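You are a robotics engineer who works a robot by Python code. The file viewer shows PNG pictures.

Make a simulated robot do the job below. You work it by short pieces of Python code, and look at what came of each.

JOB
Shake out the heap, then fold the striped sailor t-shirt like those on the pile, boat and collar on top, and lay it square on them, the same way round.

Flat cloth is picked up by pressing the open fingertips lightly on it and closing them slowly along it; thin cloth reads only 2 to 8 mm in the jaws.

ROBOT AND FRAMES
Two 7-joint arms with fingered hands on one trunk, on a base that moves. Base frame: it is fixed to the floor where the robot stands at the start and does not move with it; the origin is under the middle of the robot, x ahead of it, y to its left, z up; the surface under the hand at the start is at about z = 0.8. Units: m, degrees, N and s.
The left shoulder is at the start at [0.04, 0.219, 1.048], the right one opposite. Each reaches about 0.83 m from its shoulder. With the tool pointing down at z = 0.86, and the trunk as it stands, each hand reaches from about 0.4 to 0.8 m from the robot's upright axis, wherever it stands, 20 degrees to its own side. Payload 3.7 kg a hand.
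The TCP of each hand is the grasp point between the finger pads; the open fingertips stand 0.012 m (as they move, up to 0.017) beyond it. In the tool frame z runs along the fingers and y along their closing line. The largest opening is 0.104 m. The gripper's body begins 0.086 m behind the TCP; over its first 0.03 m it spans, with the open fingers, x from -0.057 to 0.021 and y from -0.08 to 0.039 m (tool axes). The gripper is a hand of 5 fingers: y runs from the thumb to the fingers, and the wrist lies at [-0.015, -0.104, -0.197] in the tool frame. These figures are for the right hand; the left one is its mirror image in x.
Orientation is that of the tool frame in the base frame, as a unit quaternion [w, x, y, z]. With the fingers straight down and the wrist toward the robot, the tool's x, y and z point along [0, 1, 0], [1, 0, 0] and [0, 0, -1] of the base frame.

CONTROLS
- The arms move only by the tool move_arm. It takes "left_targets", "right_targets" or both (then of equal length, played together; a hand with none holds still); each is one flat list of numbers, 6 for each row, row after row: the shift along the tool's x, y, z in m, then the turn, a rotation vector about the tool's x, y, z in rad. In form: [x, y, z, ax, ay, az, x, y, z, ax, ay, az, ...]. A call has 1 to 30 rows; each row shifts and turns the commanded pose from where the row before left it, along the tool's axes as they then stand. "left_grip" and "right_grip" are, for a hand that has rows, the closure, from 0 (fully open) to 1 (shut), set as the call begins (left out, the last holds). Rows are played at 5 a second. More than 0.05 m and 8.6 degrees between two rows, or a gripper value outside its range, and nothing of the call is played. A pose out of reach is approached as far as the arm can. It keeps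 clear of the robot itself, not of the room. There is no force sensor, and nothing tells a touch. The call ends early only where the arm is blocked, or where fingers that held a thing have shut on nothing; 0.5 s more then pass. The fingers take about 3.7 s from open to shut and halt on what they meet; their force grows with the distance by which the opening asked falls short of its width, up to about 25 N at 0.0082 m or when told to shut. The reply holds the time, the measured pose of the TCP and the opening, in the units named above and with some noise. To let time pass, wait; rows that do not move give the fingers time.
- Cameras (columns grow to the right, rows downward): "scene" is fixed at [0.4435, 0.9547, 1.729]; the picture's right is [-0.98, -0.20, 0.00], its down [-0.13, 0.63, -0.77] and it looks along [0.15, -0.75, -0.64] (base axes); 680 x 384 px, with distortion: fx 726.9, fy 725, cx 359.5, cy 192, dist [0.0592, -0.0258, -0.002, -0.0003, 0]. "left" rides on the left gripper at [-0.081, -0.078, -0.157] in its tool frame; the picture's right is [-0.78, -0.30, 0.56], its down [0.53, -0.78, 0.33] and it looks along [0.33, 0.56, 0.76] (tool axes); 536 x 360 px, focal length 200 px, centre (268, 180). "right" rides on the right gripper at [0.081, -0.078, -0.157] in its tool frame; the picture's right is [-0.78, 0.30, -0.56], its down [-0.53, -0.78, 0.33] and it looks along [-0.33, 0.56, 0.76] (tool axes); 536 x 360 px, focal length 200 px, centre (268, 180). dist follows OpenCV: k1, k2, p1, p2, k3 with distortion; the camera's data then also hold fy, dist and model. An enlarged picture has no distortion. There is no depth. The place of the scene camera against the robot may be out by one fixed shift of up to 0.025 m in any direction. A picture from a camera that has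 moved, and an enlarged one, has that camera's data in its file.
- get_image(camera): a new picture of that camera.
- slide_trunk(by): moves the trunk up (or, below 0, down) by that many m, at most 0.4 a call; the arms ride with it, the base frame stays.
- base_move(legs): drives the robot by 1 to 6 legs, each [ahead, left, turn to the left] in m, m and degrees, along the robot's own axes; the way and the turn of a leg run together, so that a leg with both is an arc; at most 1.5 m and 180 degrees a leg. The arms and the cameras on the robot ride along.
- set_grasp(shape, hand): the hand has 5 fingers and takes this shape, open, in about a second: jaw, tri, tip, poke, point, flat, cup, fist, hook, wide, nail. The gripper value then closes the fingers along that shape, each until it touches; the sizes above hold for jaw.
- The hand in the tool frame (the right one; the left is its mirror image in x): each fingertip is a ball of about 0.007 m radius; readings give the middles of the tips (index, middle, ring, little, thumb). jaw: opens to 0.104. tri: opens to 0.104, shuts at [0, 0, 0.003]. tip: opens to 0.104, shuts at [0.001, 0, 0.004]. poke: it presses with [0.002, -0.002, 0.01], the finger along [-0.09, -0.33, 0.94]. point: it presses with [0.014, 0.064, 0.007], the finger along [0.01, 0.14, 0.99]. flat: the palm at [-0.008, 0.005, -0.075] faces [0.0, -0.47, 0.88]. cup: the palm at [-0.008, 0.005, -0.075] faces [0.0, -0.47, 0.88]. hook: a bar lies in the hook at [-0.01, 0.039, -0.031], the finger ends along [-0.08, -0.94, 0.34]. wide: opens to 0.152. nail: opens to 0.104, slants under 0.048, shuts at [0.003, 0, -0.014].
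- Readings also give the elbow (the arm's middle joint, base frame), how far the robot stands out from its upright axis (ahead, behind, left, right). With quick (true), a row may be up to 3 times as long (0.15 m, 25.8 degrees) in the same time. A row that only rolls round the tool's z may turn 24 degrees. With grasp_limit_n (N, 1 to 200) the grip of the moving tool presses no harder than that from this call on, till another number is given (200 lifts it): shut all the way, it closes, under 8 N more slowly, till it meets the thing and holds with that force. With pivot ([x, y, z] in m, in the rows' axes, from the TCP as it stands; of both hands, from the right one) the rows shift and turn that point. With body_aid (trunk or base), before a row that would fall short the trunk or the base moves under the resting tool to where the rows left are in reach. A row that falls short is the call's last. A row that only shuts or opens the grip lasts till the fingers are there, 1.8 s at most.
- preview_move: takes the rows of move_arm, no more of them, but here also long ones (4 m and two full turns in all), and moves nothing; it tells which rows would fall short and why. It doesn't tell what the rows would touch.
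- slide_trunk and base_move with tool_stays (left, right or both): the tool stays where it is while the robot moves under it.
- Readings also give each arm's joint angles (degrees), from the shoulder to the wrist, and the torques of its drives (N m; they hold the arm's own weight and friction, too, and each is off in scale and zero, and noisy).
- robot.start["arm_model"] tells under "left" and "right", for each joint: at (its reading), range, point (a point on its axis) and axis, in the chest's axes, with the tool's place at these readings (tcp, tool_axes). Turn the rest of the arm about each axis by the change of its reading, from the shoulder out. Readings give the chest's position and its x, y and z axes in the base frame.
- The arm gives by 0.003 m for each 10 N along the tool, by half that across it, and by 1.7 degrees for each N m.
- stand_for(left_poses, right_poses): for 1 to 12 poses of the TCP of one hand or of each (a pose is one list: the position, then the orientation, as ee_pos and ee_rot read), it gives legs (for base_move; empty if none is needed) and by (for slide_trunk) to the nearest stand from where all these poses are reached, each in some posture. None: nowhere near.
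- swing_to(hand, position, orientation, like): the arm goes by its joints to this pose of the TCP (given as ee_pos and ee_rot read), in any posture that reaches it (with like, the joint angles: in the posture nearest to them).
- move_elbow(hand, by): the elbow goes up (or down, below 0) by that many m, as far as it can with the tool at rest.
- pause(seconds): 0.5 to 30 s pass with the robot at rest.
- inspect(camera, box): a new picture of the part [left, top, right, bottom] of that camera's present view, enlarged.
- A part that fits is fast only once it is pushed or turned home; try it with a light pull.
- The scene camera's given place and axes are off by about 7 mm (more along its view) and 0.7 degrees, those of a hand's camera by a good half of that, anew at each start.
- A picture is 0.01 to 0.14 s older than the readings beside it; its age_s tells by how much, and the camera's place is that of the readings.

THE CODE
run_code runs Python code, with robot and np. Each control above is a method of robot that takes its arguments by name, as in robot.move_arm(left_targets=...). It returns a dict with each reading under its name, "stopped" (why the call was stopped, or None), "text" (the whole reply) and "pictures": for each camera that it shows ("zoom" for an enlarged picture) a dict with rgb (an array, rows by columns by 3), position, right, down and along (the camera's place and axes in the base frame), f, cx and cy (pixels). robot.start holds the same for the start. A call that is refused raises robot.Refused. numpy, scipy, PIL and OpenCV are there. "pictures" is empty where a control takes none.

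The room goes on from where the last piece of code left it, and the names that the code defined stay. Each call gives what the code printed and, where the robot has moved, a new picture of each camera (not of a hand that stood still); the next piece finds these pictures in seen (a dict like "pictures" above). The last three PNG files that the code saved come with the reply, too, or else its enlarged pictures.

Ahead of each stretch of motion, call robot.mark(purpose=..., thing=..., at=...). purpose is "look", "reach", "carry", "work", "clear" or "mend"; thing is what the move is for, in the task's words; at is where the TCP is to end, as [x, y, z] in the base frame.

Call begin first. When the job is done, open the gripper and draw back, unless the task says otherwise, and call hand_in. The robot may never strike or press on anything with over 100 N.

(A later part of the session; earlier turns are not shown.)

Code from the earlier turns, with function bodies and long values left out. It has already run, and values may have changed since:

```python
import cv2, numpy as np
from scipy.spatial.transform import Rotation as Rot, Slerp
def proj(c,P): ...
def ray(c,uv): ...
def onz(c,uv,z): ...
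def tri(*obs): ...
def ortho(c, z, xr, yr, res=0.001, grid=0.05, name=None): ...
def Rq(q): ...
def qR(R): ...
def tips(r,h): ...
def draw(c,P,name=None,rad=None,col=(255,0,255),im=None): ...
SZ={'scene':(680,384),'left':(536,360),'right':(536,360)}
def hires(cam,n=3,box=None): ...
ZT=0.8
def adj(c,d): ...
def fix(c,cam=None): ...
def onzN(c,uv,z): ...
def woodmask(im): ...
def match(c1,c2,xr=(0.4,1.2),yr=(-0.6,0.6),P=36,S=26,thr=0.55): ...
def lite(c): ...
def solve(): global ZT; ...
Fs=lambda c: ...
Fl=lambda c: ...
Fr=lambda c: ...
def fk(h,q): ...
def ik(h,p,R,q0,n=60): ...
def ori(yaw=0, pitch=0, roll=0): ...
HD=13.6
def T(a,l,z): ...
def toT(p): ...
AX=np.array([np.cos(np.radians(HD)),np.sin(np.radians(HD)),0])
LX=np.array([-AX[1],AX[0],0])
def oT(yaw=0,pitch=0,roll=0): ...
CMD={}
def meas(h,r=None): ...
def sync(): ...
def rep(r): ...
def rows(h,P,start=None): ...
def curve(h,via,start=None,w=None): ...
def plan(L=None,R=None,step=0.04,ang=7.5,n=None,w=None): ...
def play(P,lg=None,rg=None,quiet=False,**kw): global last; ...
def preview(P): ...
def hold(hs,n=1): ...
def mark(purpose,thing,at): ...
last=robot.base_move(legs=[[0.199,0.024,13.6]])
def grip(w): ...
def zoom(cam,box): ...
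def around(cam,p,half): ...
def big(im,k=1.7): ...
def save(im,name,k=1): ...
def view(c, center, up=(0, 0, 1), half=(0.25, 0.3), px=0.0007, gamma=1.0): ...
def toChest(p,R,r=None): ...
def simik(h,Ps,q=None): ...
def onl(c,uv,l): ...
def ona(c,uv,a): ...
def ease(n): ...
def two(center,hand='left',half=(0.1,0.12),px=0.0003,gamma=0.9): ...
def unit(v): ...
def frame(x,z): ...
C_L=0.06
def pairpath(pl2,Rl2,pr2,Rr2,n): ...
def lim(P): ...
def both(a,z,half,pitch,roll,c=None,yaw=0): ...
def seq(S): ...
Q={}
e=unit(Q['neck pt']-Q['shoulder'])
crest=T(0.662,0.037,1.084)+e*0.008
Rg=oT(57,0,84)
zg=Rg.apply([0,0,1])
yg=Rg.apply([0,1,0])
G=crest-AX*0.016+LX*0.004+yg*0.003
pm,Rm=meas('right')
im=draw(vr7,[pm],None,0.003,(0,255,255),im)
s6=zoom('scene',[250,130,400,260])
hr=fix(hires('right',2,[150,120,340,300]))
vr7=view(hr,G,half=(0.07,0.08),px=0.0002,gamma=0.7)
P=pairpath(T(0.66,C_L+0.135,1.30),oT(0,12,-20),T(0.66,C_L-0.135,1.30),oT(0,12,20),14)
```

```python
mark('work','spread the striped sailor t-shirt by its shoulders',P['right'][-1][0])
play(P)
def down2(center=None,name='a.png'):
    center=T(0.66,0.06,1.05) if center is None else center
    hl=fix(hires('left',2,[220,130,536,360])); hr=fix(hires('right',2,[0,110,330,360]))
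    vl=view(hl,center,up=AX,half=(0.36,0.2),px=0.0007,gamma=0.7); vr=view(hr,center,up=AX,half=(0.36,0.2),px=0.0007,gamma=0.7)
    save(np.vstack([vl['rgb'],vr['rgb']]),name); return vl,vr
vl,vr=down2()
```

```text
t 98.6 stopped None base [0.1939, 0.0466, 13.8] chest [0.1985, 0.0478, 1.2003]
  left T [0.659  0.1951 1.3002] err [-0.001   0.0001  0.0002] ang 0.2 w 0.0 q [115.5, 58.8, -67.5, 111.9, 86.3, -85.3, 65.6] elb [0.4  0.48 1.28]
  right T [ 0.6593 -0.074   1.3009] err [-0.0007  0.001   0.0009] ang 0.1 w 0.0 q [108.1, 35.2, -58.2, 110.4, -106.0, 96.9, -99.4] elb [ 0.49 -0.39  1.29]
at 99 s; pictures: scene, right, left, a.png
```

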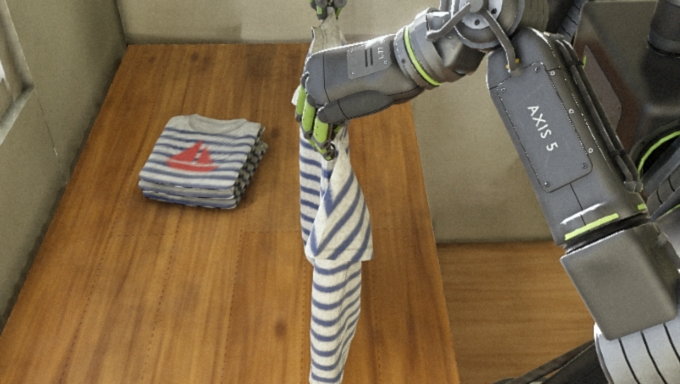

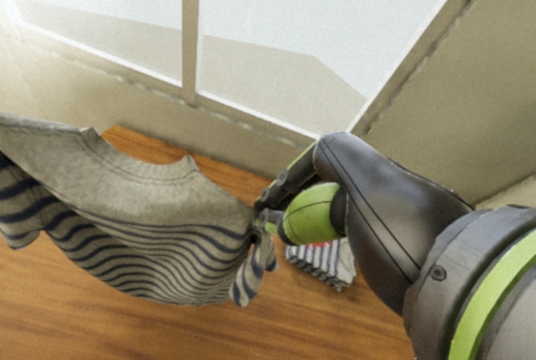

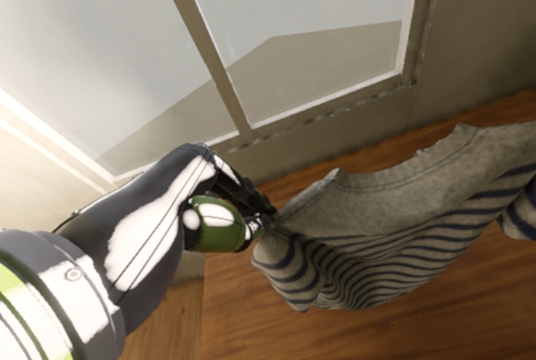

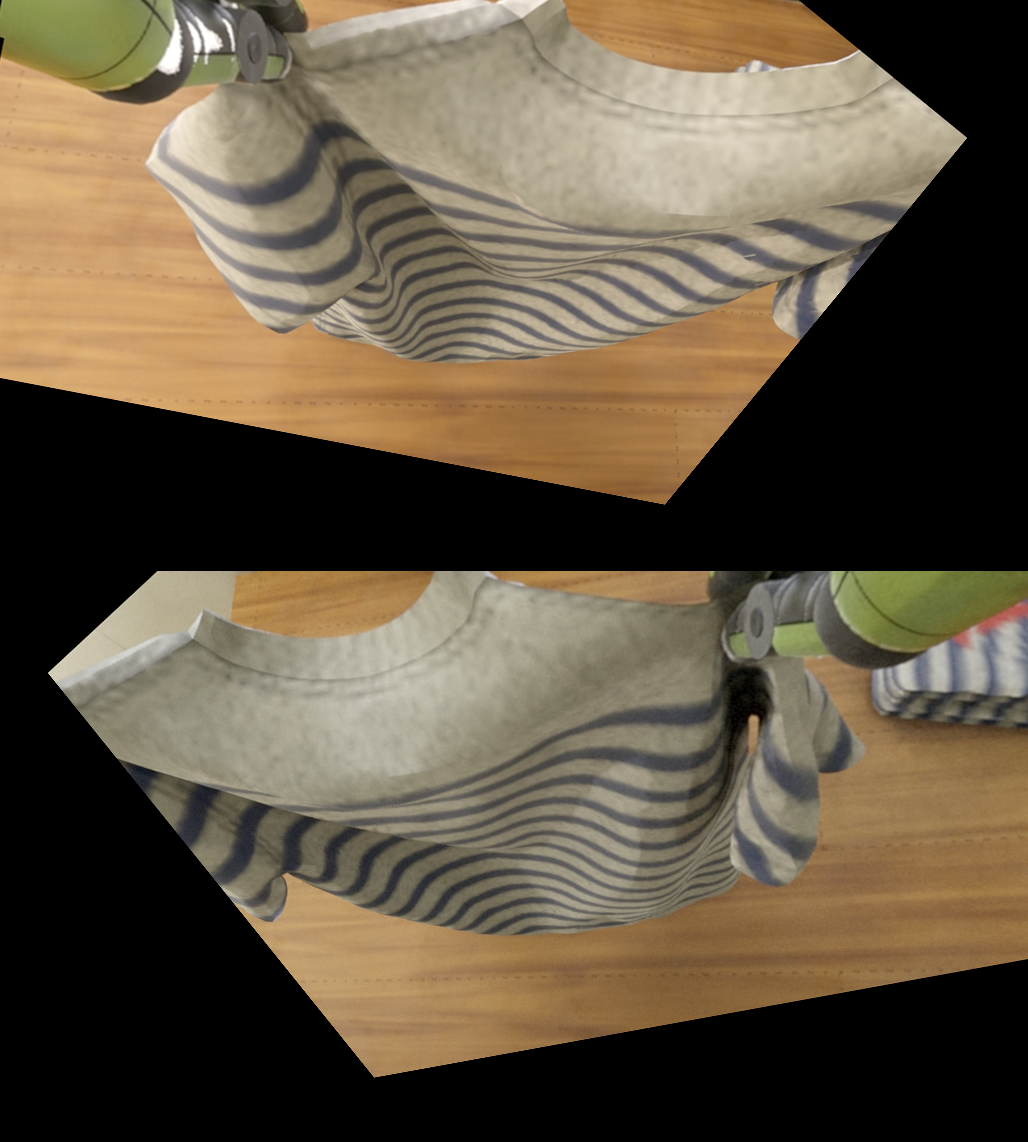

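```python
hw=0.136
def pose2(a,z,pitch,roll=15,yl=8,yr=-20,half=None,c=None):
    half=half or hw; c=C_L if c is None else c
    return (T(a,c+half,z),oT(yl,pitch,-roll)),(T(a,c-half,z),oT(yr,pitch,roll))
def seq2(B): return {'left':[b[0] for b in B],'right':[b[1] for b in B]}
B=[pose2(0.67,1.34,16,18,4,-10),pose2(0.70,1.39,22),pose2(0.70,1.39,22)]
for i in range(2): B+=[pose2(0.64,1.29,10)]*2+[pose2(0.70,1.39,22)]*2
B+=[pose2(0.65,1.29,10)]*3
P=seq2(B); lim(P); preview(P)
mark('work','shake out the striped sailor t-shirt',P['left'][-1][0])
play(P,quick=True)
vl,vr=down2()
s7=zoom('scene',[250,0,420,384]); save(s7['rgb'],'b.png',2)
```

```text
left 14 0.117 12.0
right 14 0.117 13.4
14 rows; every row is in reach
left fingertips at the last pose, as now bent (base frame): [[0.592, 0.338, 1.288], [0.58, 0.351, 1.285], [0.575, 0.367, 1.282], [0.568, 0.384, 1.291], [0.582, 0.34, 1.287]]
right fingertips at the last pose, as now bent (base frame): [[0.653, 0.086, 1.289], [0.649, 0.072, 1.284], [0.645, 0.053, 1.283], [0.643, 0.034, 1.291], [0.641, 0.082, 1.285]]
t 104.5 stopped None base [0.1939, 0.0466, 13.8] chest [0.1985, 0.0475, 1.201]
  left T [0.6474 0.196  1.29  ] err [-0.0026 -0.      0.    ] ang 0.1 w 0.0 q [119.5, 55.8, -71.1, 114.6, 83.7, -93.5, 73.3] elb [0.41 0.47 1.3 ]
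  right T [ 0.6487 -0.0759  1.2904] err [-0.0013  0.0001  0.0004] ang 0.2 w 0.0 q [128.4, 30.8, -82.1, 109.4, -98.6, 99.9, -78.2] elb [ 0.46 -0.37  1.38]
at 105 s; pictures: scene, right, left, a.png, b.png
```

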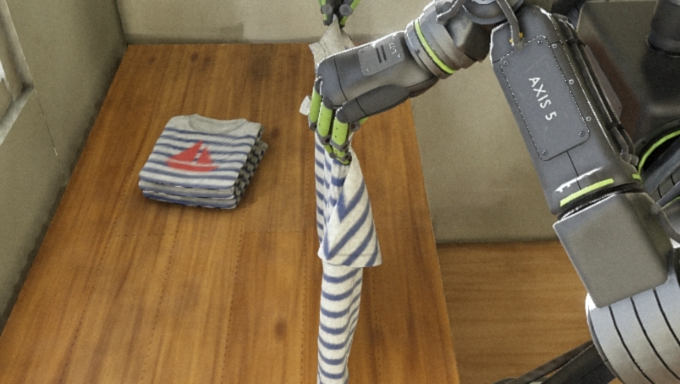

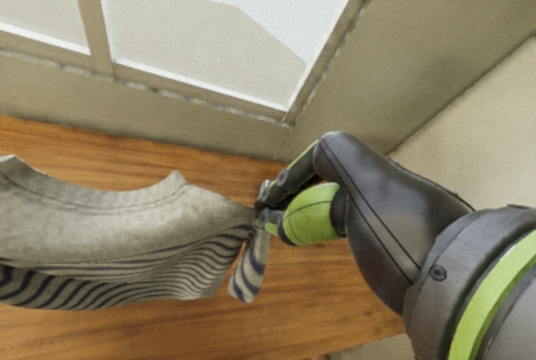

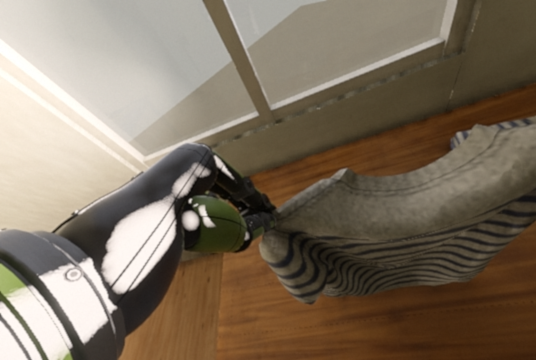

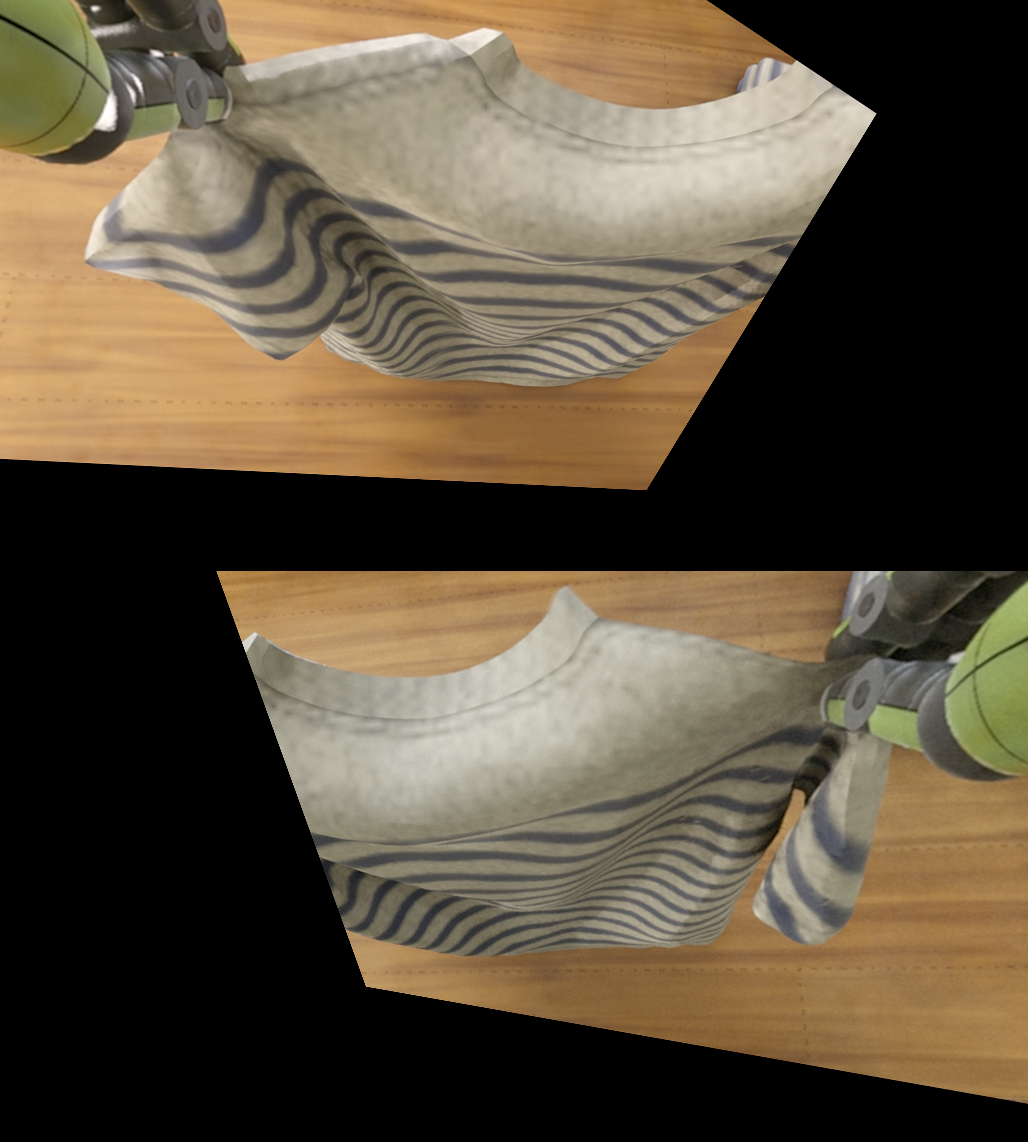

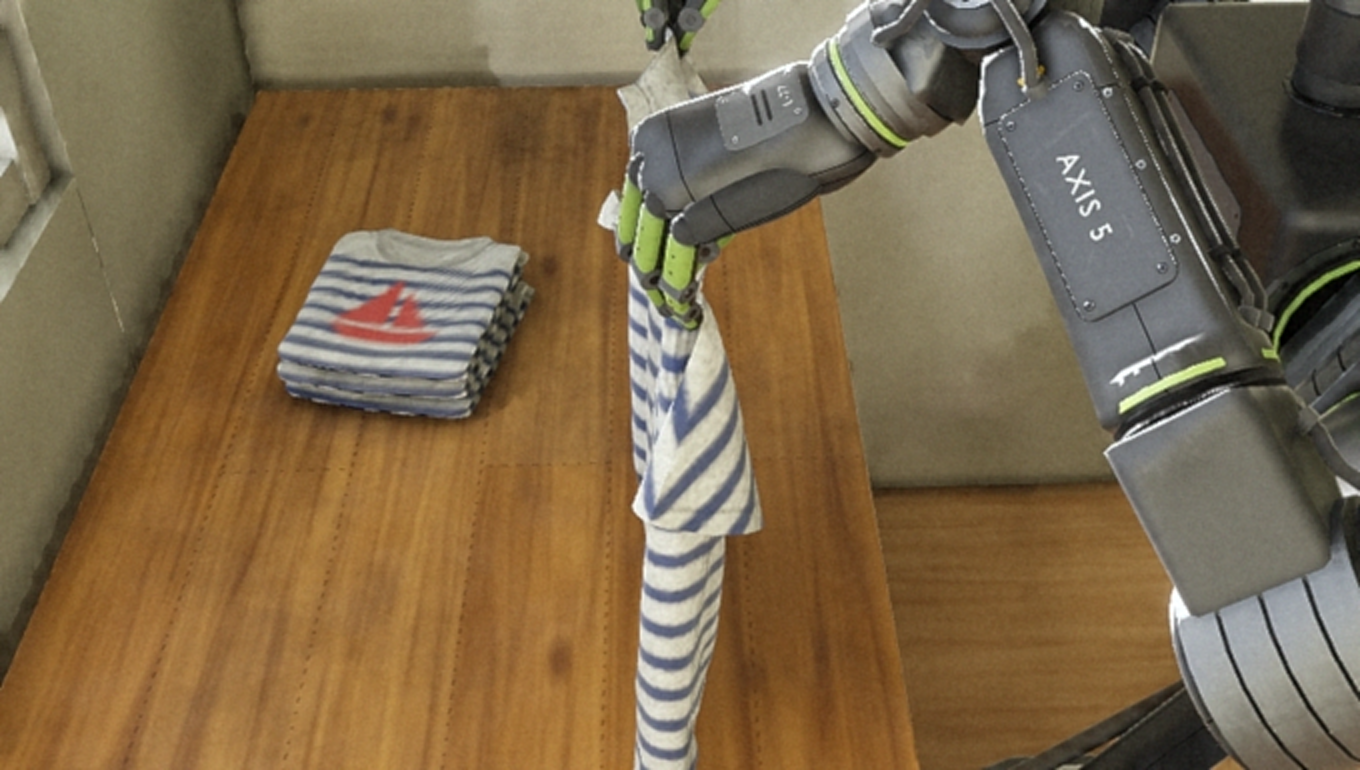

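```python
hl=fix(hires('left',2,[280,100,536,320])); vl2=view(hl,T(0.68,0.02,0.87),up=AX,half=(0.25,0.16),px=0.0005,gamma=0.7)
hr=fix(hires('right',2,[100,160,300,330])); vr2_=view(hr,T(0.66,-0.04,0.87),up=AX,half=(0.25,0.16),px=0.0005,gamma=0.7)
def zgrid(v,z):
    im=v['rgb'].copy()
    for a in np.arange(0.55,0.81,0.05):
        for l in np.arange(-0.15,0.26,0.05):
            u=proj(v,T(a,l,z))[0]; cv2.circle(im,(int(u[0]),int(u[1])),2,(255,0,255),-1); cv2.putText(im,'%d,%d'%(round(a*100),round(l*100)),(int(u[0])+3,int(u[1])),0,0.35,(0,255,255),1)
    return im
save(zgrid(vl2,0.865),'a.png'); save(zgrid(vr2_,0.865),'b.png')
for l in(-0.1,-0.05,0.0): print(toT(onl(s7,(643/2,478/2),l)))
```

```text
[ 0.6791 -0.1     0.8682]
[ 0.6777 -0.05    0.9148]
[0.6762 0.     0.9613]
at 108 s; pictures: a.png, b.png
```

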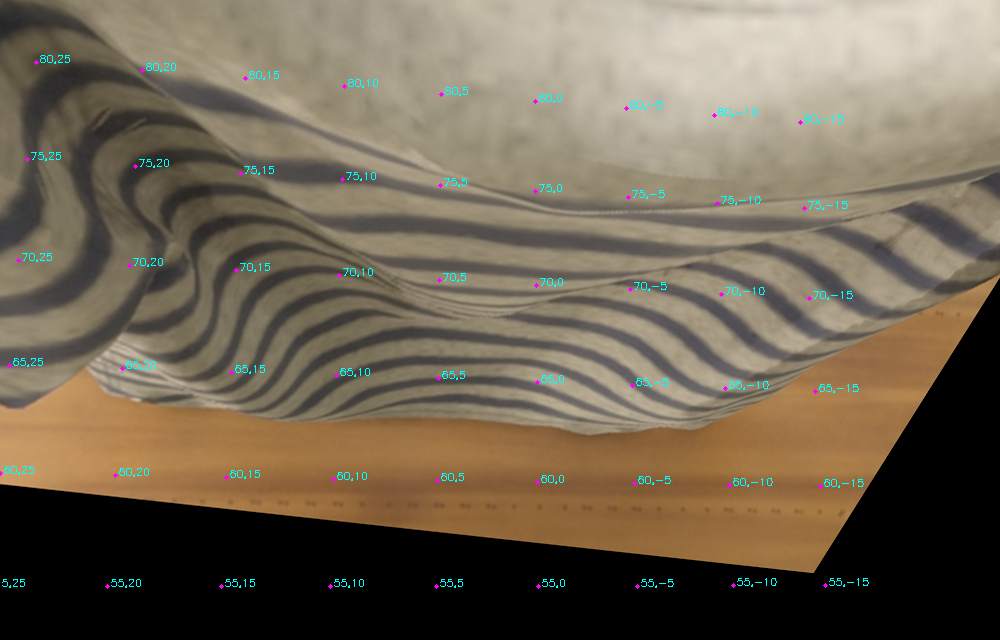

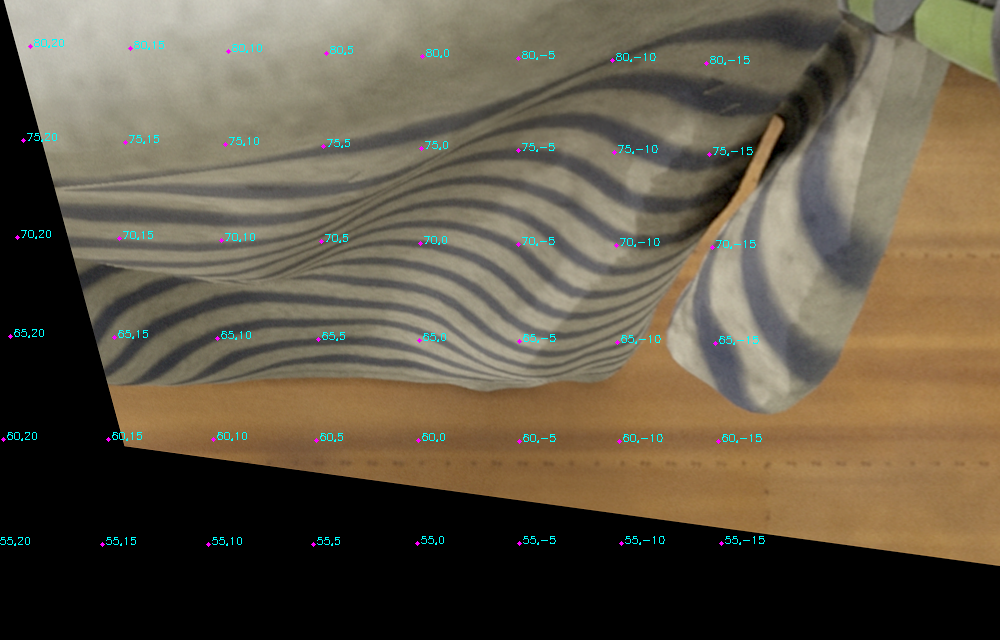

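```python
EDGE=0.474
def laypath(c=C_L):
    return [pose2(0.42,ZT+0.345,0,40,0,-5,c=c),pose2(EDGE+0.08,ZT+0.32,0,30,0,-5,c=c),pose2(EDGE+0.195,ZT+0.255,0,20,0,-5,c=c),pose2(EDGE+0.30,ZT+0.15,5,15,0,-5,c=c),pose2(EDGE+0.365,ZT+0.07,12,12,0,-5,c=c),pose2(EDGE+0.395,ZT+0.028,16,10,0,-5,c=c)]
def fake(a,l,hd=0,z=1.2):
    R=Rot.from_euler('z',HD+hd,degrees=True).as_matrix(); return {'chest axes':R.T.tolist(),'chest position':T(a,l,z).tolist()}
def chk(h,Ps,st,q=None,show=True):
    q=np.array(q if q is not None else last[h+'_joint angles'],float); worst=0
    for p,R in Ps:
        q,e,pts=ik(h,*toChest(p,R,st),q,50); worst=max(worst,e)
        if show: print('  ',h,toT(p).round(3),'e %.3f'%e,q.round(0),'elb',pts[3].round(2),'wr',pts[5].round(2))
    return worst,q
for a,z in((0.13,1.2),(0.13,1.12)):
    print(a,z); B=laypath(); chk('left',[b[0] for b in B],fake(a,0.06,0,z))
```

```text
0.13 1.2
   left [0.42  0.196 1.148] e 0.107 [ 96.  90. -64. 142.  94. -57.  86.] elb [0.06 0.54 0.01] wr [0.22 0.32 0.11]
   left [0.554 0.196 1.123] e 0.000 [ 90.  65. -70. 130.  77. -66.  79.] elb [0.19 0.5  0.01] wr [0.32 0.25 0.09]
   left [0.669 0.196 1.058] e 0.000 [ 84.  49. -75. 107.  67. -66.  66.] elb [ 0.26  0.45 -0.02] wr [0.43 0.22 0.04]
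   left [0.774 0.196 0.953] e 0.000 [ 72.  36. -75.  81.  52. -54.  57.] elb [ 0.3   0.39 -0.08] wr [ 0.52  0.2  -0.07]
   left [0.839 0.196 0.873] e 0.000 [ 64.  23. -71.  59.  39. -40.  52.] elb [ 0.31  0.33 -0.13] wr [ 0.57  0.19 -0.16]
   left [0.869 0.196 0.831] e 0.000 [ 62.  14. -68.  40.  33. -28.  48.] elb [ 0.32  0.28 -0.14] wr [ 0.58  0.18 -0.21]
0.13 1.12
   left [0.42  0.196 1.148] e 0.011 [108.  78. -56. 142. 107. -71.  89.] elb [0.11 0.53 0.03] wr [0.19 0.28 0.17]
   left [0.554 0.196 1.123] e 0.000 [103.  61. -68. 123.  89. -74.  77.] elb [0.2  0.49 0.04] wr [0.32 0.25 0.17]
   left [0.669 0.196 1.058] e 0.000 [ 96.  48. -76. 103.  77. -72.  64.] elb [0.26 0.44 0.03] wr [0.43 0.22 0.12]
   left [0.774 0.196 0.953] e 0.000 [ 83.  36. -77.  83.  60. -60.  56.] elb [ 0.3   0.39 -0.03] wr [0.52 0.2  0.01]
   left [0.839 0.196 0.873] e 0.000 [ 73.  27. -73.  66.  45. -48.  53.] elb [ 0.32  0.35 -0.08] wr [ 0.57  0.19 -0.08]
   left [0.869 0.196 0.831] e 0.000 [ 68.  20. -70.  54.  37. -39.  50.] elb [ 0.32  0.31 -0.11] wr [ 0.58  0.18 -0.13]
at 108 s; pictures: none, as the robot has not moved
```

```python
def laypath(c=C_L,pe=24):
    return [pose2(0.425,ZT+0.345,0,35,-8,5,c=c),pose2(EDGE+0.08,ZT+0.32,0,28,0,0,c=c),pose2(EDGE+0.195,ZT+0.255,0,20,0,-5,c=c),pose2(EDGE+0.30,ZT+0.15,8,15,0,-5,c=c),pose2(EDGE+0.365,ZT+0.07,pe-6,12,0,-5,c=c),pose2(EDGE+0.395,ZT+0.028,pe,10,0,-5,c=c)]
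for a,z in((0.09,1.2),(0.09,1.12),(0.08,1.1)):
    print(a,z); B=laypath(); chk('left',[B[0][0],B[1][0],B[-1][0]],fake(a,0.06,0,z)); chk('right',[B[0][1],B[1][1],B[-1][1]],fake(a,0.06,0,z))
```

```text
0.09 1.2
   left [0.425 0.196 1.148] e 0.000 [ 94.  78. -66. 142.  94. -60.  74.] elb [0.12 0.52 0.01] wr [0.25 0.27 0.1 ]
   left [0.554 0.196 1.123] e 0.000 [ 90.  60. -72. 121.  77. -67.  74.] elb [0.21 0.48 0.01] wr [0.36 0.24 0.09]
   left [0.869 0.196 0.831] e 0.001 [ 66.  -0. -78.   8.  51.  -8.  36.] elb [ 0.33  0.2  -0.12] wr [ 0.6   0.17 -0.24]
   right [ 0.425 -0.076  1.148] e 0.009 [  98.   78.  -70.  142.  -89.   61. -101.] elb [ 0.12 -0.53  0.02] wr [ 0.25 -0.27  0.1 ]
   right [ 0.554 -0.076  1.123] e 0.000 [  95.   60.  -78.  121. -102.   64. -105.] elb [ 0.21 -0.49  0.02] wr [ 0.36 -0.24  0.09]
   right [ 0.869 -0.076  0.831] e 0.000 [  69.   -2. -112.    8. -134.   10. -103.] elb [ 0.33 -0.19 -0.12] wr [ 0.6  -0.16 -0.24]
0.09 1.12
   left [0.425 0.196 1.148] e 0.000 [105.  71. -61. 133. 105. -72.  74.] elb [0.15 0.51 0.04] wr [0.25 0.27 0.18]
   left [0.554 0.196 1.123] e 0.000 [103.  56. -71. 115.  87. -74.  72.] elb [0.22 0.47 0.05] wr [0.36 0.24 0.17]
   left [0.869 0.196 0.831] e 0.000 [ 70.  15. -78.  40.  31. -26.  60.] elb [ 0.33  0.28 -0.1 ] wr [ 0.6   0.17 -0.16]
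   right [ 0.425 -0.076  1.148] e 0.000 [ 109.   71.  -64.  134.  -76.   72. -102.] elb [ 0.15 -0.51  0.05] wr [ 0.24 -0.27  0.18]
   right [ 0.554 -0.076  1.123] e 0.000 [ 107.   57.  -76.  115.  -92.   72. -108.] elb [ 0.22 -0.47  0.06] wr [ 0.36 -0.24  0.17]
   right [ 0.869 -0.076  0.831] e 0.000 [  80.   13. -106.   41. -147.   27.  -93.] elb [ 0.35 -0.27 -0.06] wr [ 0.6  -0.16 -0.16]
0.08 1.1
   left [0.425 0.196 1.148] e 0.000 [107.  68. -61. 128. 106. -74.  73.] elb [0.16 0.51 0.05] wr [0.26 0.27 0.2 ]
   left [0.554 0.196 1.123] e 0.000 [105.  54. -71. 110.  89. -75.  70.] elb [0.23 0.46 0.06] wr [0.37 0.24 0.19]
   left [0.869 0.196 0.831] e 0.000 [ 73.  13. -78.  37.  36. -26.  54.] elb [ 0.34  0.27 -0.09] wr [ 0.61  0.17 -0.14]
   right [ 0.425 -0.076  1.148] e 0.000 [ 111.   68.  -65.  129.  -75.   74. -103.] elb [ 0.16 -0.51  0.06] wr [ 0.25 -0.27  0.2 ]
   right [ 0.554 -0.076  1.123] e 0.000 [ 109.   55.  -76.  110.  -89.   73. -110.] elb [ 0.23 -0.47  0.07] wr [ 0.37 -0.24  0.19]
   right [ 0.869 -0.076  0.831] e 0.000 [  82.   11. -107.   38. -140.   26.  -99.] elb [ 0.35 -0.26 -0.05] wr [ 0.61 -0.16 -0.14]
at 108 s; pictures: none, as the robot has not moved
```

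```python
def sync2():
    # after base or trunk moves: the reading, less the steady offset seen between aim and reading
    for h in('left','right'):
        p,R=meas(h); CMD[h]=(p+AX*0.0012,R)
mark('carry','striped sailor t-shirt, to lay it flat',T(0.425,C_L,1.148))
last=robot.base_move(legs=[[-0.113,0.06,0]]); sync2(); rep(last); print(toT(np.array(last['chest position'])))
b1=pose2(0.44,1.28,5,32,-8,3); b2=pose2(0.428,1.228,0,35,-8,5)
P=plan(L=[b1[0],b2[0]],R=[b1[1],b2[1]],w=[2,1],step=0.025); preview(P)
```

```text
t 109.8 stopped None base [0.0726, 0.0796, 13.5] chest [0.0733, 0.0804, 1.2011]
  left T [0.5341 0.257  1.2908] err [-0.0012  0.      0.    ] ang 0.0 w 0.0 q [119.5, 55.6, -71.1, 114.4, 83.7, -93.6, 73.3] elb [0.3  0.53 1.3 ]
  right T [ 0.535  -0.0144  1.2909] err [-0.0012  0.      0.    ] ang 0.0 w 0.0 q [128.4, 30.7, -82.1, 109.3, -98.6, 99.9, -78.3] elb [ 0.35 -0.31  1.38]
[0.0902 0.0609 1.2011]
12 rows; every row is in reach
left fingertips at the last pose, as now bent (base frame): [[0.377, 0.282, 1.228], [0.368, 0.297, 1.22], [0.368, 0.312, 1.212], [0.368, 0.333, 1.213], [0.368, 0.288, 1.227]]
right fingertips at the last pose, as now bent (base frame): [[0.434, 0.034, 1.228], [0.435, 0.022, 1.219], [0.44, 0.004, 1.212], [0.449, -0.014, 1.212], [0.424, 0.026, 1.225]]
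at 110 s; pictures: scene, right, left
```

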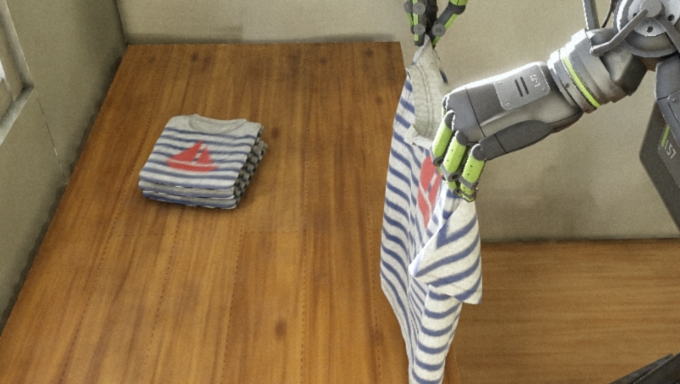

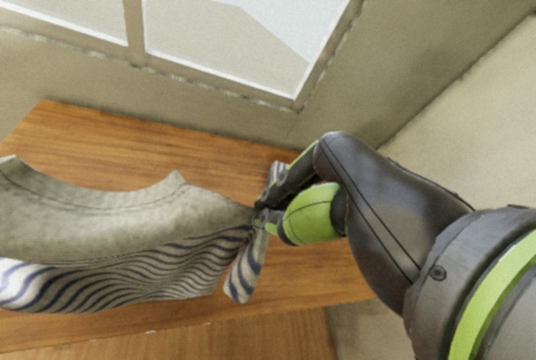

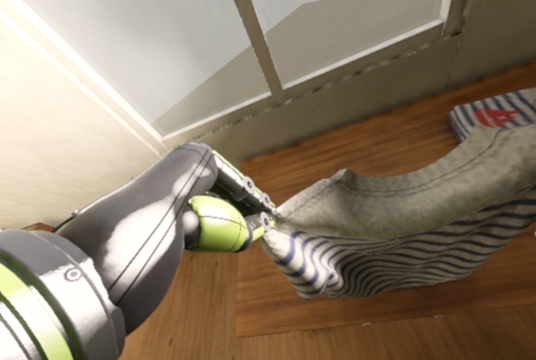

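```python
b1=pose2(0.44,1.285,5,32,-3,-3); b2=pose2(0.426,1.232,0,35,-5,0)
P=plan(L=[b1[0],b2[0]],R=[b1[1],b2[1]],w=[2,1],step=0.022)
play(P)
last=robot.slide_trunk(by=-0.08); sync2(); rep(last)
s=zoom('scene',[400,80,620,384]); save(s['rgb'],'b.png',2)
vl,vr=down2(T(0.44,0.06,0.9))
```

```text
t 116.0 stopped None base [0.0724, 0.0797, 13.5] chest [0.0735, 0.0797, 1.2011]
  left T [0.4252 0.1952 1.2318] err [-0.0008 -0.0008 -0.0002] ang 0.1 w 0.0 q [106.2, 70.9, -60.6, 133.9, 103.5, -73.0, 78.9] elb [0.24 0.57 1.24]
  right T [ 0.4247 -0.0768  1.2317] err [-0.0013 -0.0008 -0.0003] ang 0.3 w 0.0 q [111.8, 70.5, -65.4, 135.8, -79.1, 73.6, -94.3] elb [ 0.24 -0.45  1.25]
t 117.7 stopped None base [0.0724, 0.0797, 13.5] chest [0.073, 0.0794, 1.1211]
  left T [0.4251 0.1952 1.1528] err [-0.0012  0.      0.    ] ang 0.0 w 0.0 q [108.3, 71.2, -62.8, 133.7, 103.9, -72.4, 78.6] elb [0.24 0.57 1.17]
  right T [ 0.4249 -0.0771  1.1521] err [-0.0012  0.      0.    ] ang 0.0 w 0.0 q [113.7, 70.7, -67.5, 135.7, -78.8, 73.0, -94.6] elb [ 0.24 -0.45  1.18]
at 118 s; pictures: scene, right, left, b.png, a.png
```

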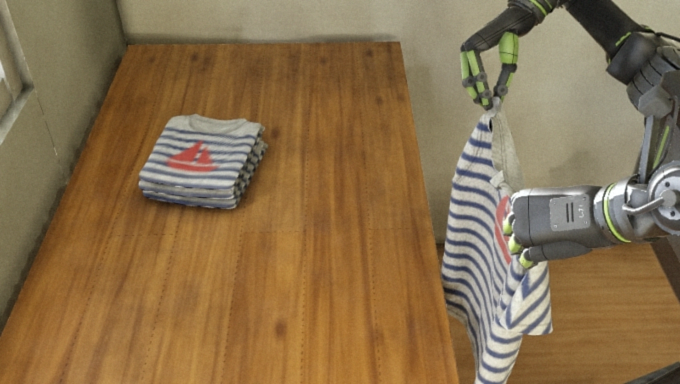

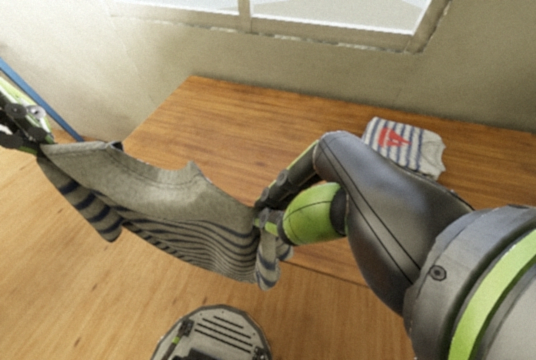

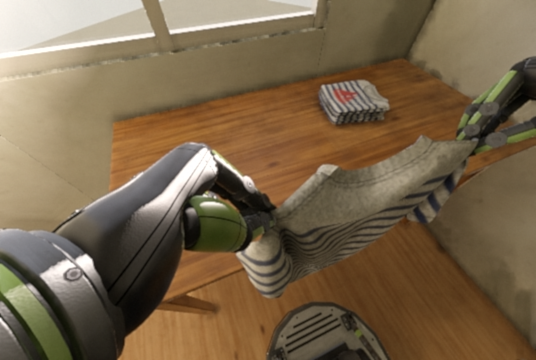

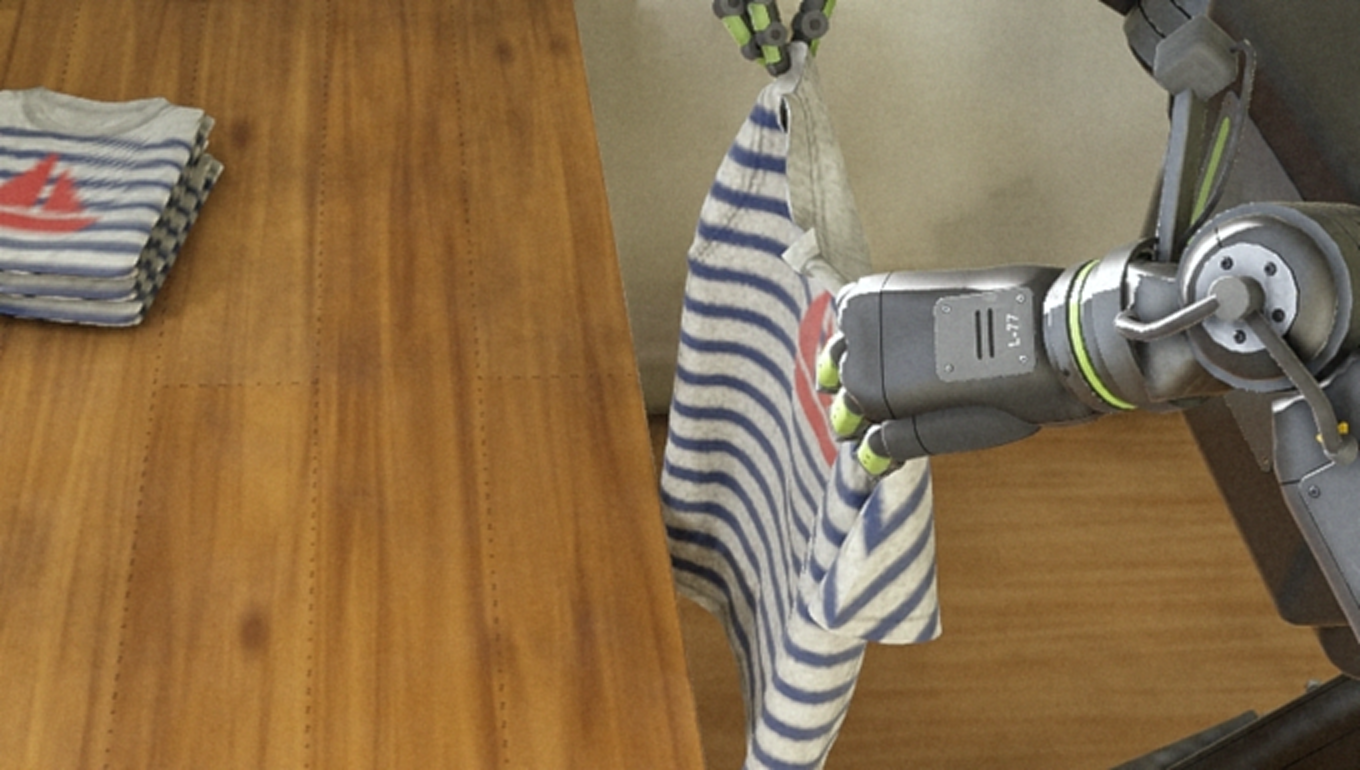

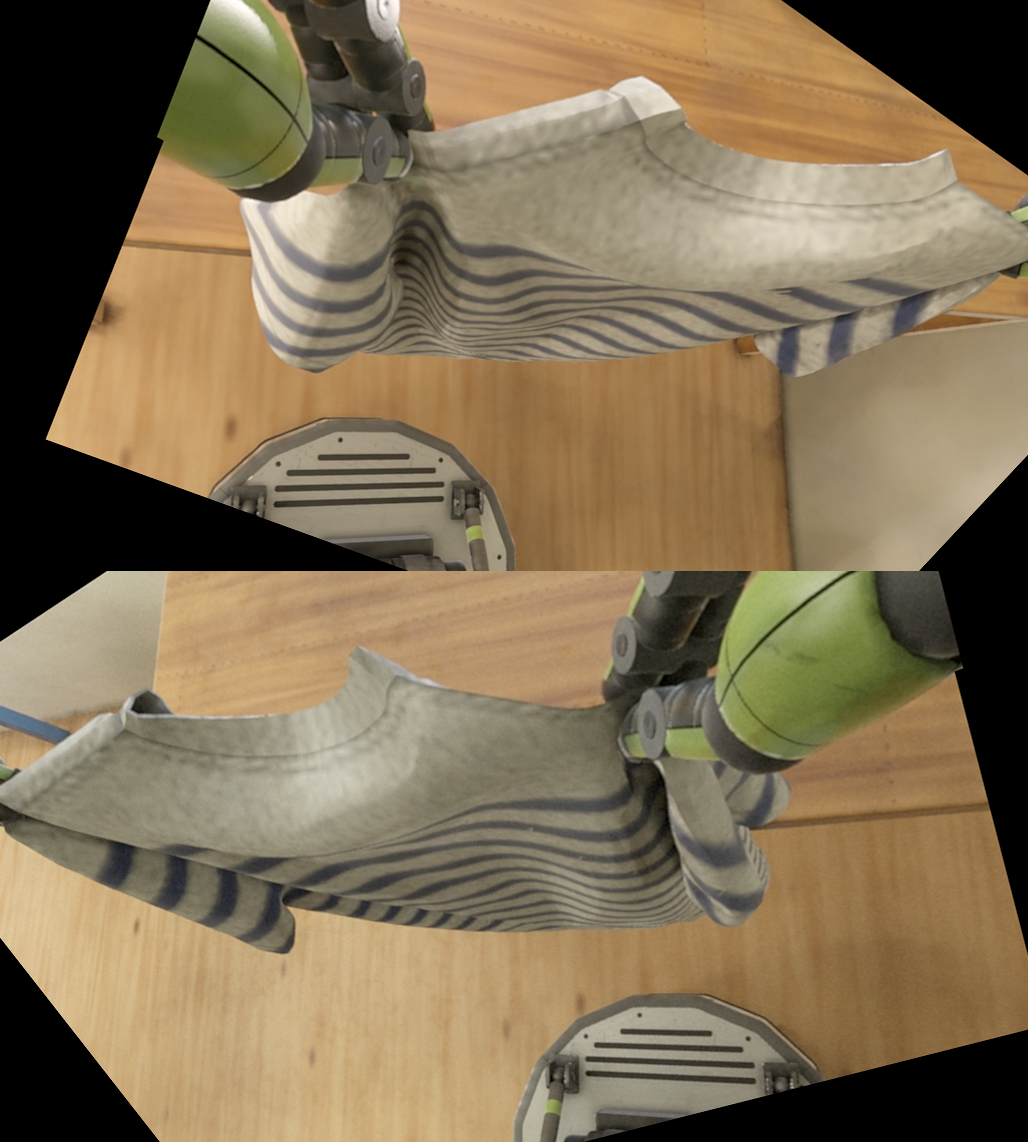

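```python
C_L=0.07
B=[pose2(EDGE+0.08,ZT+0.325,0,25,0,-5),pose2(EDGE+0.195,ZT+0.26,0,15,0,-5),pose2(EDGE+0.295,ZT+0.16,8,10,0,-5),pose2(EDGE+0.35,ZT+0.095,15,8,0,-5)]
P=plan(L=[b[0] for b in B],R=[b[1] for b in B],w=[13,13,14,8.5],step=0.03); preview(P)
mark('carry','striped sailor t-shirt, laid flat face down',T(EDGE+0.395,C_L,ZT+0.028))
play(P)
def orthoT(c,z,ar,lr,res=0.001,grid=0.05,gamma=1):
    d=dict(c)
    for k in('position','right','down','along'): d[k]=toT(c[k])
    im=ortho(d,z,ar,lr,res,grid)
    return im if gamma==1 else (255*(im/255.)**gamma).astype(np.uint8)
def top(cams=('scene','left','right'),z=None,ar=(0.42,0.97),lr=(-0.26,0.4),res=0.0008,n=2):
    out={}
    for i,cam in enumerate(cams):
        c=fix(robot.get_image(camera=cam)['pictures'][cam],cam); W,H=SZ[cam]
        A,Lq=np.meshgrid(np.linspace(*ar,15),np.linspace(*lr,15))
        uv=proj(c,np.array([T(a,l,ZT) for a,l in zip(A.ravel(),Lq.ravel())])); ok=(uv[:,0]>-25)&(uv[:,0]<W+25)&(uv[:,1]>-25)&(uv[:,1]<H+25)
        if ok.sum()<4: continue
        u=uv[ok]; box=[max(0,u[:,0].min()-10),max(0,u[:,1].min()-20),min(W,u[:,0].max()+10),min(H,u[:,1].max()+10)]
        h=hires(cam,n,box); out[cam]=fix(h); out[cam]['raw']=h
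        save(orthoT(out[cam],z or ZT+0.005,ar,lr,res),'top_%s.png'%cam)
    return out
V=top()
```

```text
21 rows; every row is in reach
left fingertips at the last pose, as now bent (base frame): [[0.76, 0.389, 0.894], [0.749, 0.404, 0.892], [0.746, 0.421, 0.892], [0.74, 0.437, 0.903], [0.751, 0.393, 0.894]]
right fingertips at the last pose, as now bent (base frame): [[0.819, 0.139, 0.894], [0.817, 0.124, 0.89], [0.818, 0.104, 0.892], [0.821, 0.087, 0.902], [0.808, 0.132, 0.89]]
t 123.2 stopped None base [0.0724, 0.0797, 13.5] chest [0.075, 0.08, 1.1196]
  left T [0.824  0.2066 0.8967] err [-0.      0.0006 -0.0012] ang 0.3 w 0.0 q [82.3, 26.2, -87.7, 61.9, 48.9, -42.9, 56.6] elb [0.42 0.4  1.08]
  right T [ 0.8227 -0.0636  0.8957] err [-0.0013  0.0024 -0.0022] ang 0.5 w 0.0 q [86.2, 21.2, -96.0, 60.8, -133.0, 45.2, -111.0] elb [ 0.43 -0.26  1.1 ]
at 124 s; pictures: scene, right, left, top_scene.png, top_left.png, top_right.png
```

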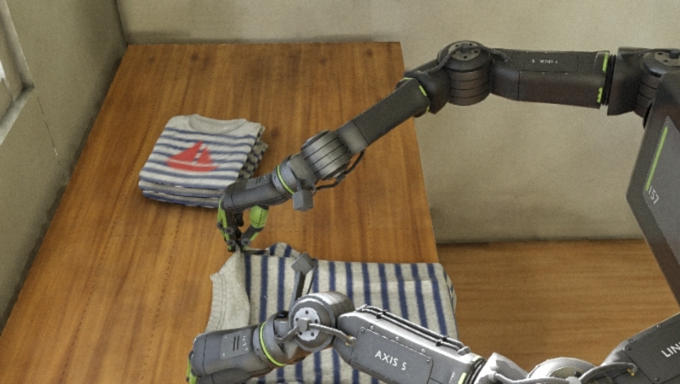

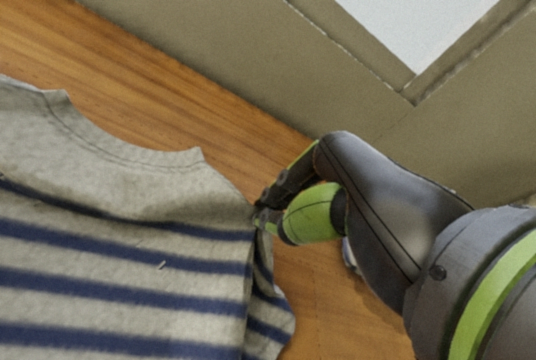

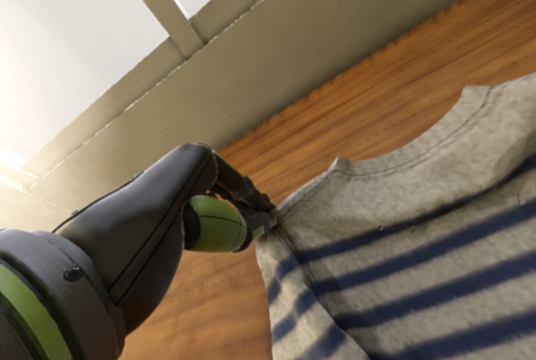

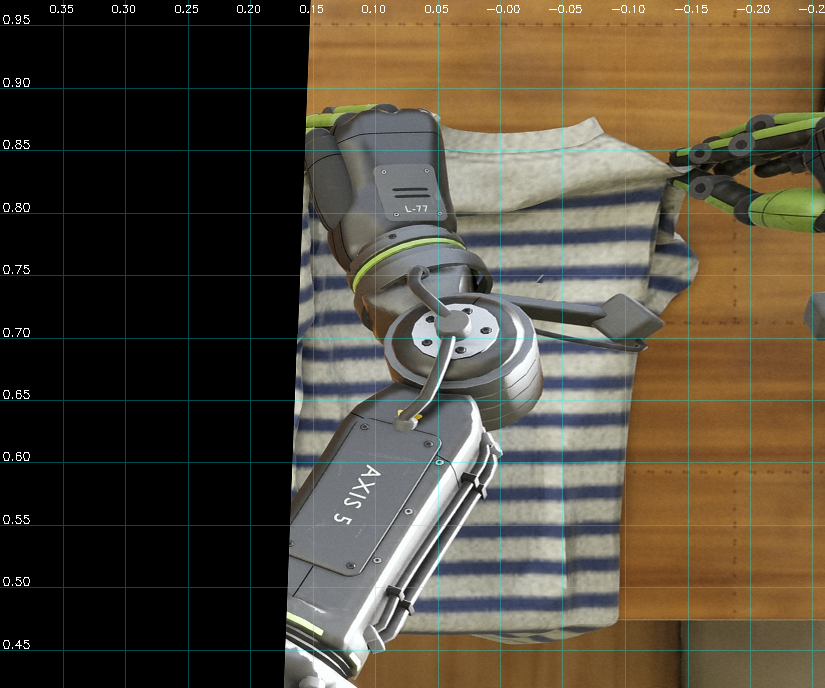

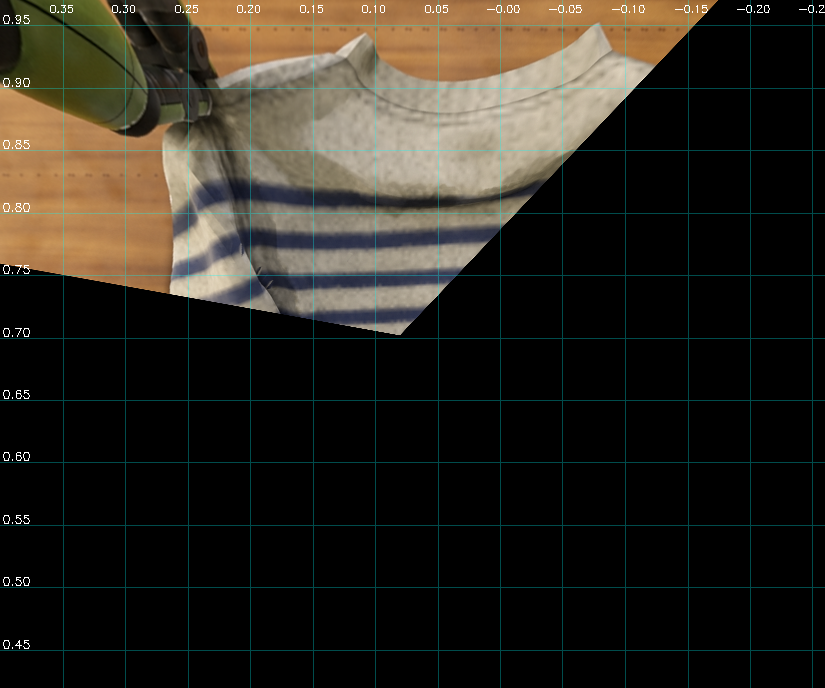

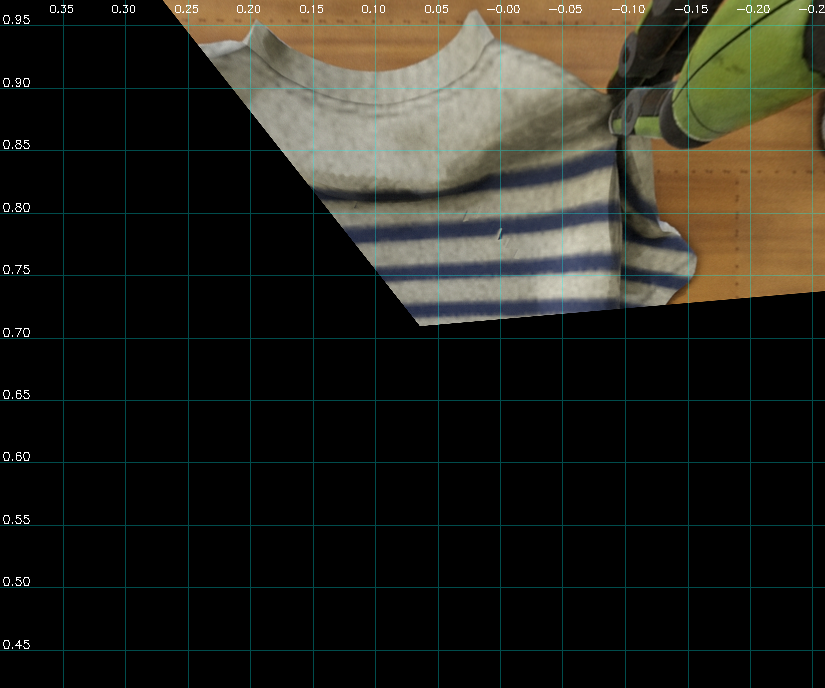

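```python
B=[pose2(EDGE+0.382,ZT+0.058,20,8,0,-3),pose2(EDGE+0.398,ZT+0.026,23,6,0,0)]
P=plan(L=[b[0] for b in B],R=[b[1] for b in B],w=[1,0.8],step=0.018); preview(P)
play(P)
mark('clear','striped sailor t-shirt',T(0.8,C_L,1.1))
play(hold(['left','right'],1),lg=grip(0.04),rg=grip(0.04))
```

```text
7 rows; every row is in reach
left fingertips at the last pose, as now bent (base frame): [[0.807, 0.401, 0.826], [0.796, 0.415, 0.824], [0.792, 0.432, 0.824], [0.785, 0.448, 0.835], [0.798, 0.404, 0.825]]
right fingertips at the last pose, as now bent (base frame): [[0.865, 0.151, 0.826], [0.865, 0.135, 0.823], [0.867, 0.116, 0.824], [0.869, 0.099, 0.834], [0.855, 0.144, 0.821]]
t 126.5 stopped None base [0.0724, 0.0797, 13.5] chest [0.0749, 0.0799, 1.1207]
  left T [0.8717 0.2067 0.828 ] err [-0.0003  0.0007 -0.0009] ang 0.1 w 0.0 q [74.3, 15.0, -88.3, 39.3, 34.7, -26.0, 62.6] elb [0.43 0.34 1.04]
  right T [ 0.8705 -0.064   0.8273] err [-0.0015  0.002  -0.0016] ang 0.5 w 0.0 q [77.2, 11.0, -97.9, 36.8, -142.2, 24.7, -111.4] elb [ 0.43 -0.2   1.05]
t 127.6 stopped None base [0.0724, 0.0797, 13.5] chest [0.0748, 0.08, 1.1207]
  left T [0.8718 0.2073 0.8271] err [-0.0002  0.0013 -0.0018] ang 0.1 w 0.0407 q [74.2, 14.9, -88.3, 39.1, 34.7, -26.0, 62.6] elb [0.43 0.34 1.03]
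  right T [ 0.8707 -0.0636  0.8285] err [-0.0013  0.0024 -0.0004] ang 0.3 w 0.0411 q [77.3, 11.0, -97.8, 36.9, -142.1, 24.8, -111.5] elb [ 0.43 -0.2   1.05]
at 128 s; pictures: scene, right, left
```

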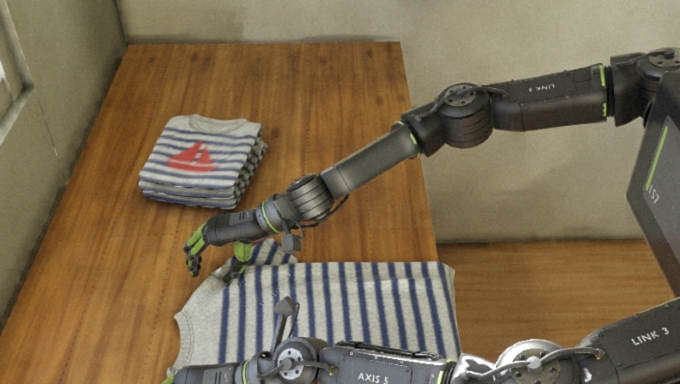

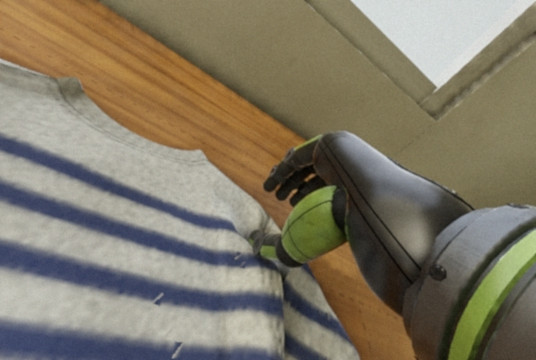

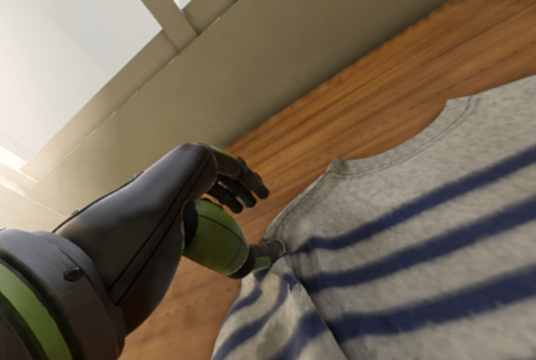

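```python
L=[(T(0.85,0.215,0.89),oT(-8,20,-6)),(T(0.70,0.27,1.03),oT(-45,5,-3)),(T(0.53,0.27,1.06),oT(-85,0,0))]
Rr=[(T(0.85,-0.075,0.89),oT(8,20,6)),(T(0.80,-0.13,0.97),oT(40,10,0)),(T(0.76,-0.17,1.0),oT(70,0,-15))]
P=plan(L=L,R=Rr,w=[0.8,2,1.8]); preview(P)
play(P)
V=top()
```

```text
17 rows; right hand would fall short: row 7, 8, 9, 10, 11, 12, 13, 14, 15, 16 (row 7: joint 7 at its end (1 is at the shoulder); short by 0.007 m and 2.0 degrees; another posture of the arm reaches the last pose; with body_aid the robot looks for a place from which the rows are in reach)
left fingertips at the last pose, as now bent (base frame): [[0.454, 0.36, 1.055], [0.47, 0.365, 1.056], [0.485, 0.37, 1.059], [0.5, 0.373, 1.071], [0.442, 0.414, 1.056]]
right fingertips at the last pose, as now bent (base frame): [[0.776, 0.042, 0.993], [0.792, 0.04, 0.997], [0.807, 0.039, 1.005], [0.819, 0.041, 1.021], [0.775, -0.012, 0.996]]
t 129.7 stopped None base [0.0724, 0.0797, 13.5] chest [0.0747, 0.0802, 1.1207]
  left T [0.7851 0.2425 0.9706] err [ 0.2551 -0.0275 -0.0894] ang 60.2 w 0.0407 q [89.5, 36.8, -85.1, 65.3, 88.1, -43.8, 3.5] elb [0.4  0.45 1.12]
  right T [ 0.8263 -0.0948  0.9316] err [ 0.0663  0.0752 -0.0684] ang 51.6 w 0.0403 q [89.4, 27.0, -95.2, 54.0, -91.3, 32.1, -171.7] elb [ 0.42 -0.29  1.11]
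at 130 s; pictures: scene, right, left, top_scene.png, top_left.png, top_right.png
```

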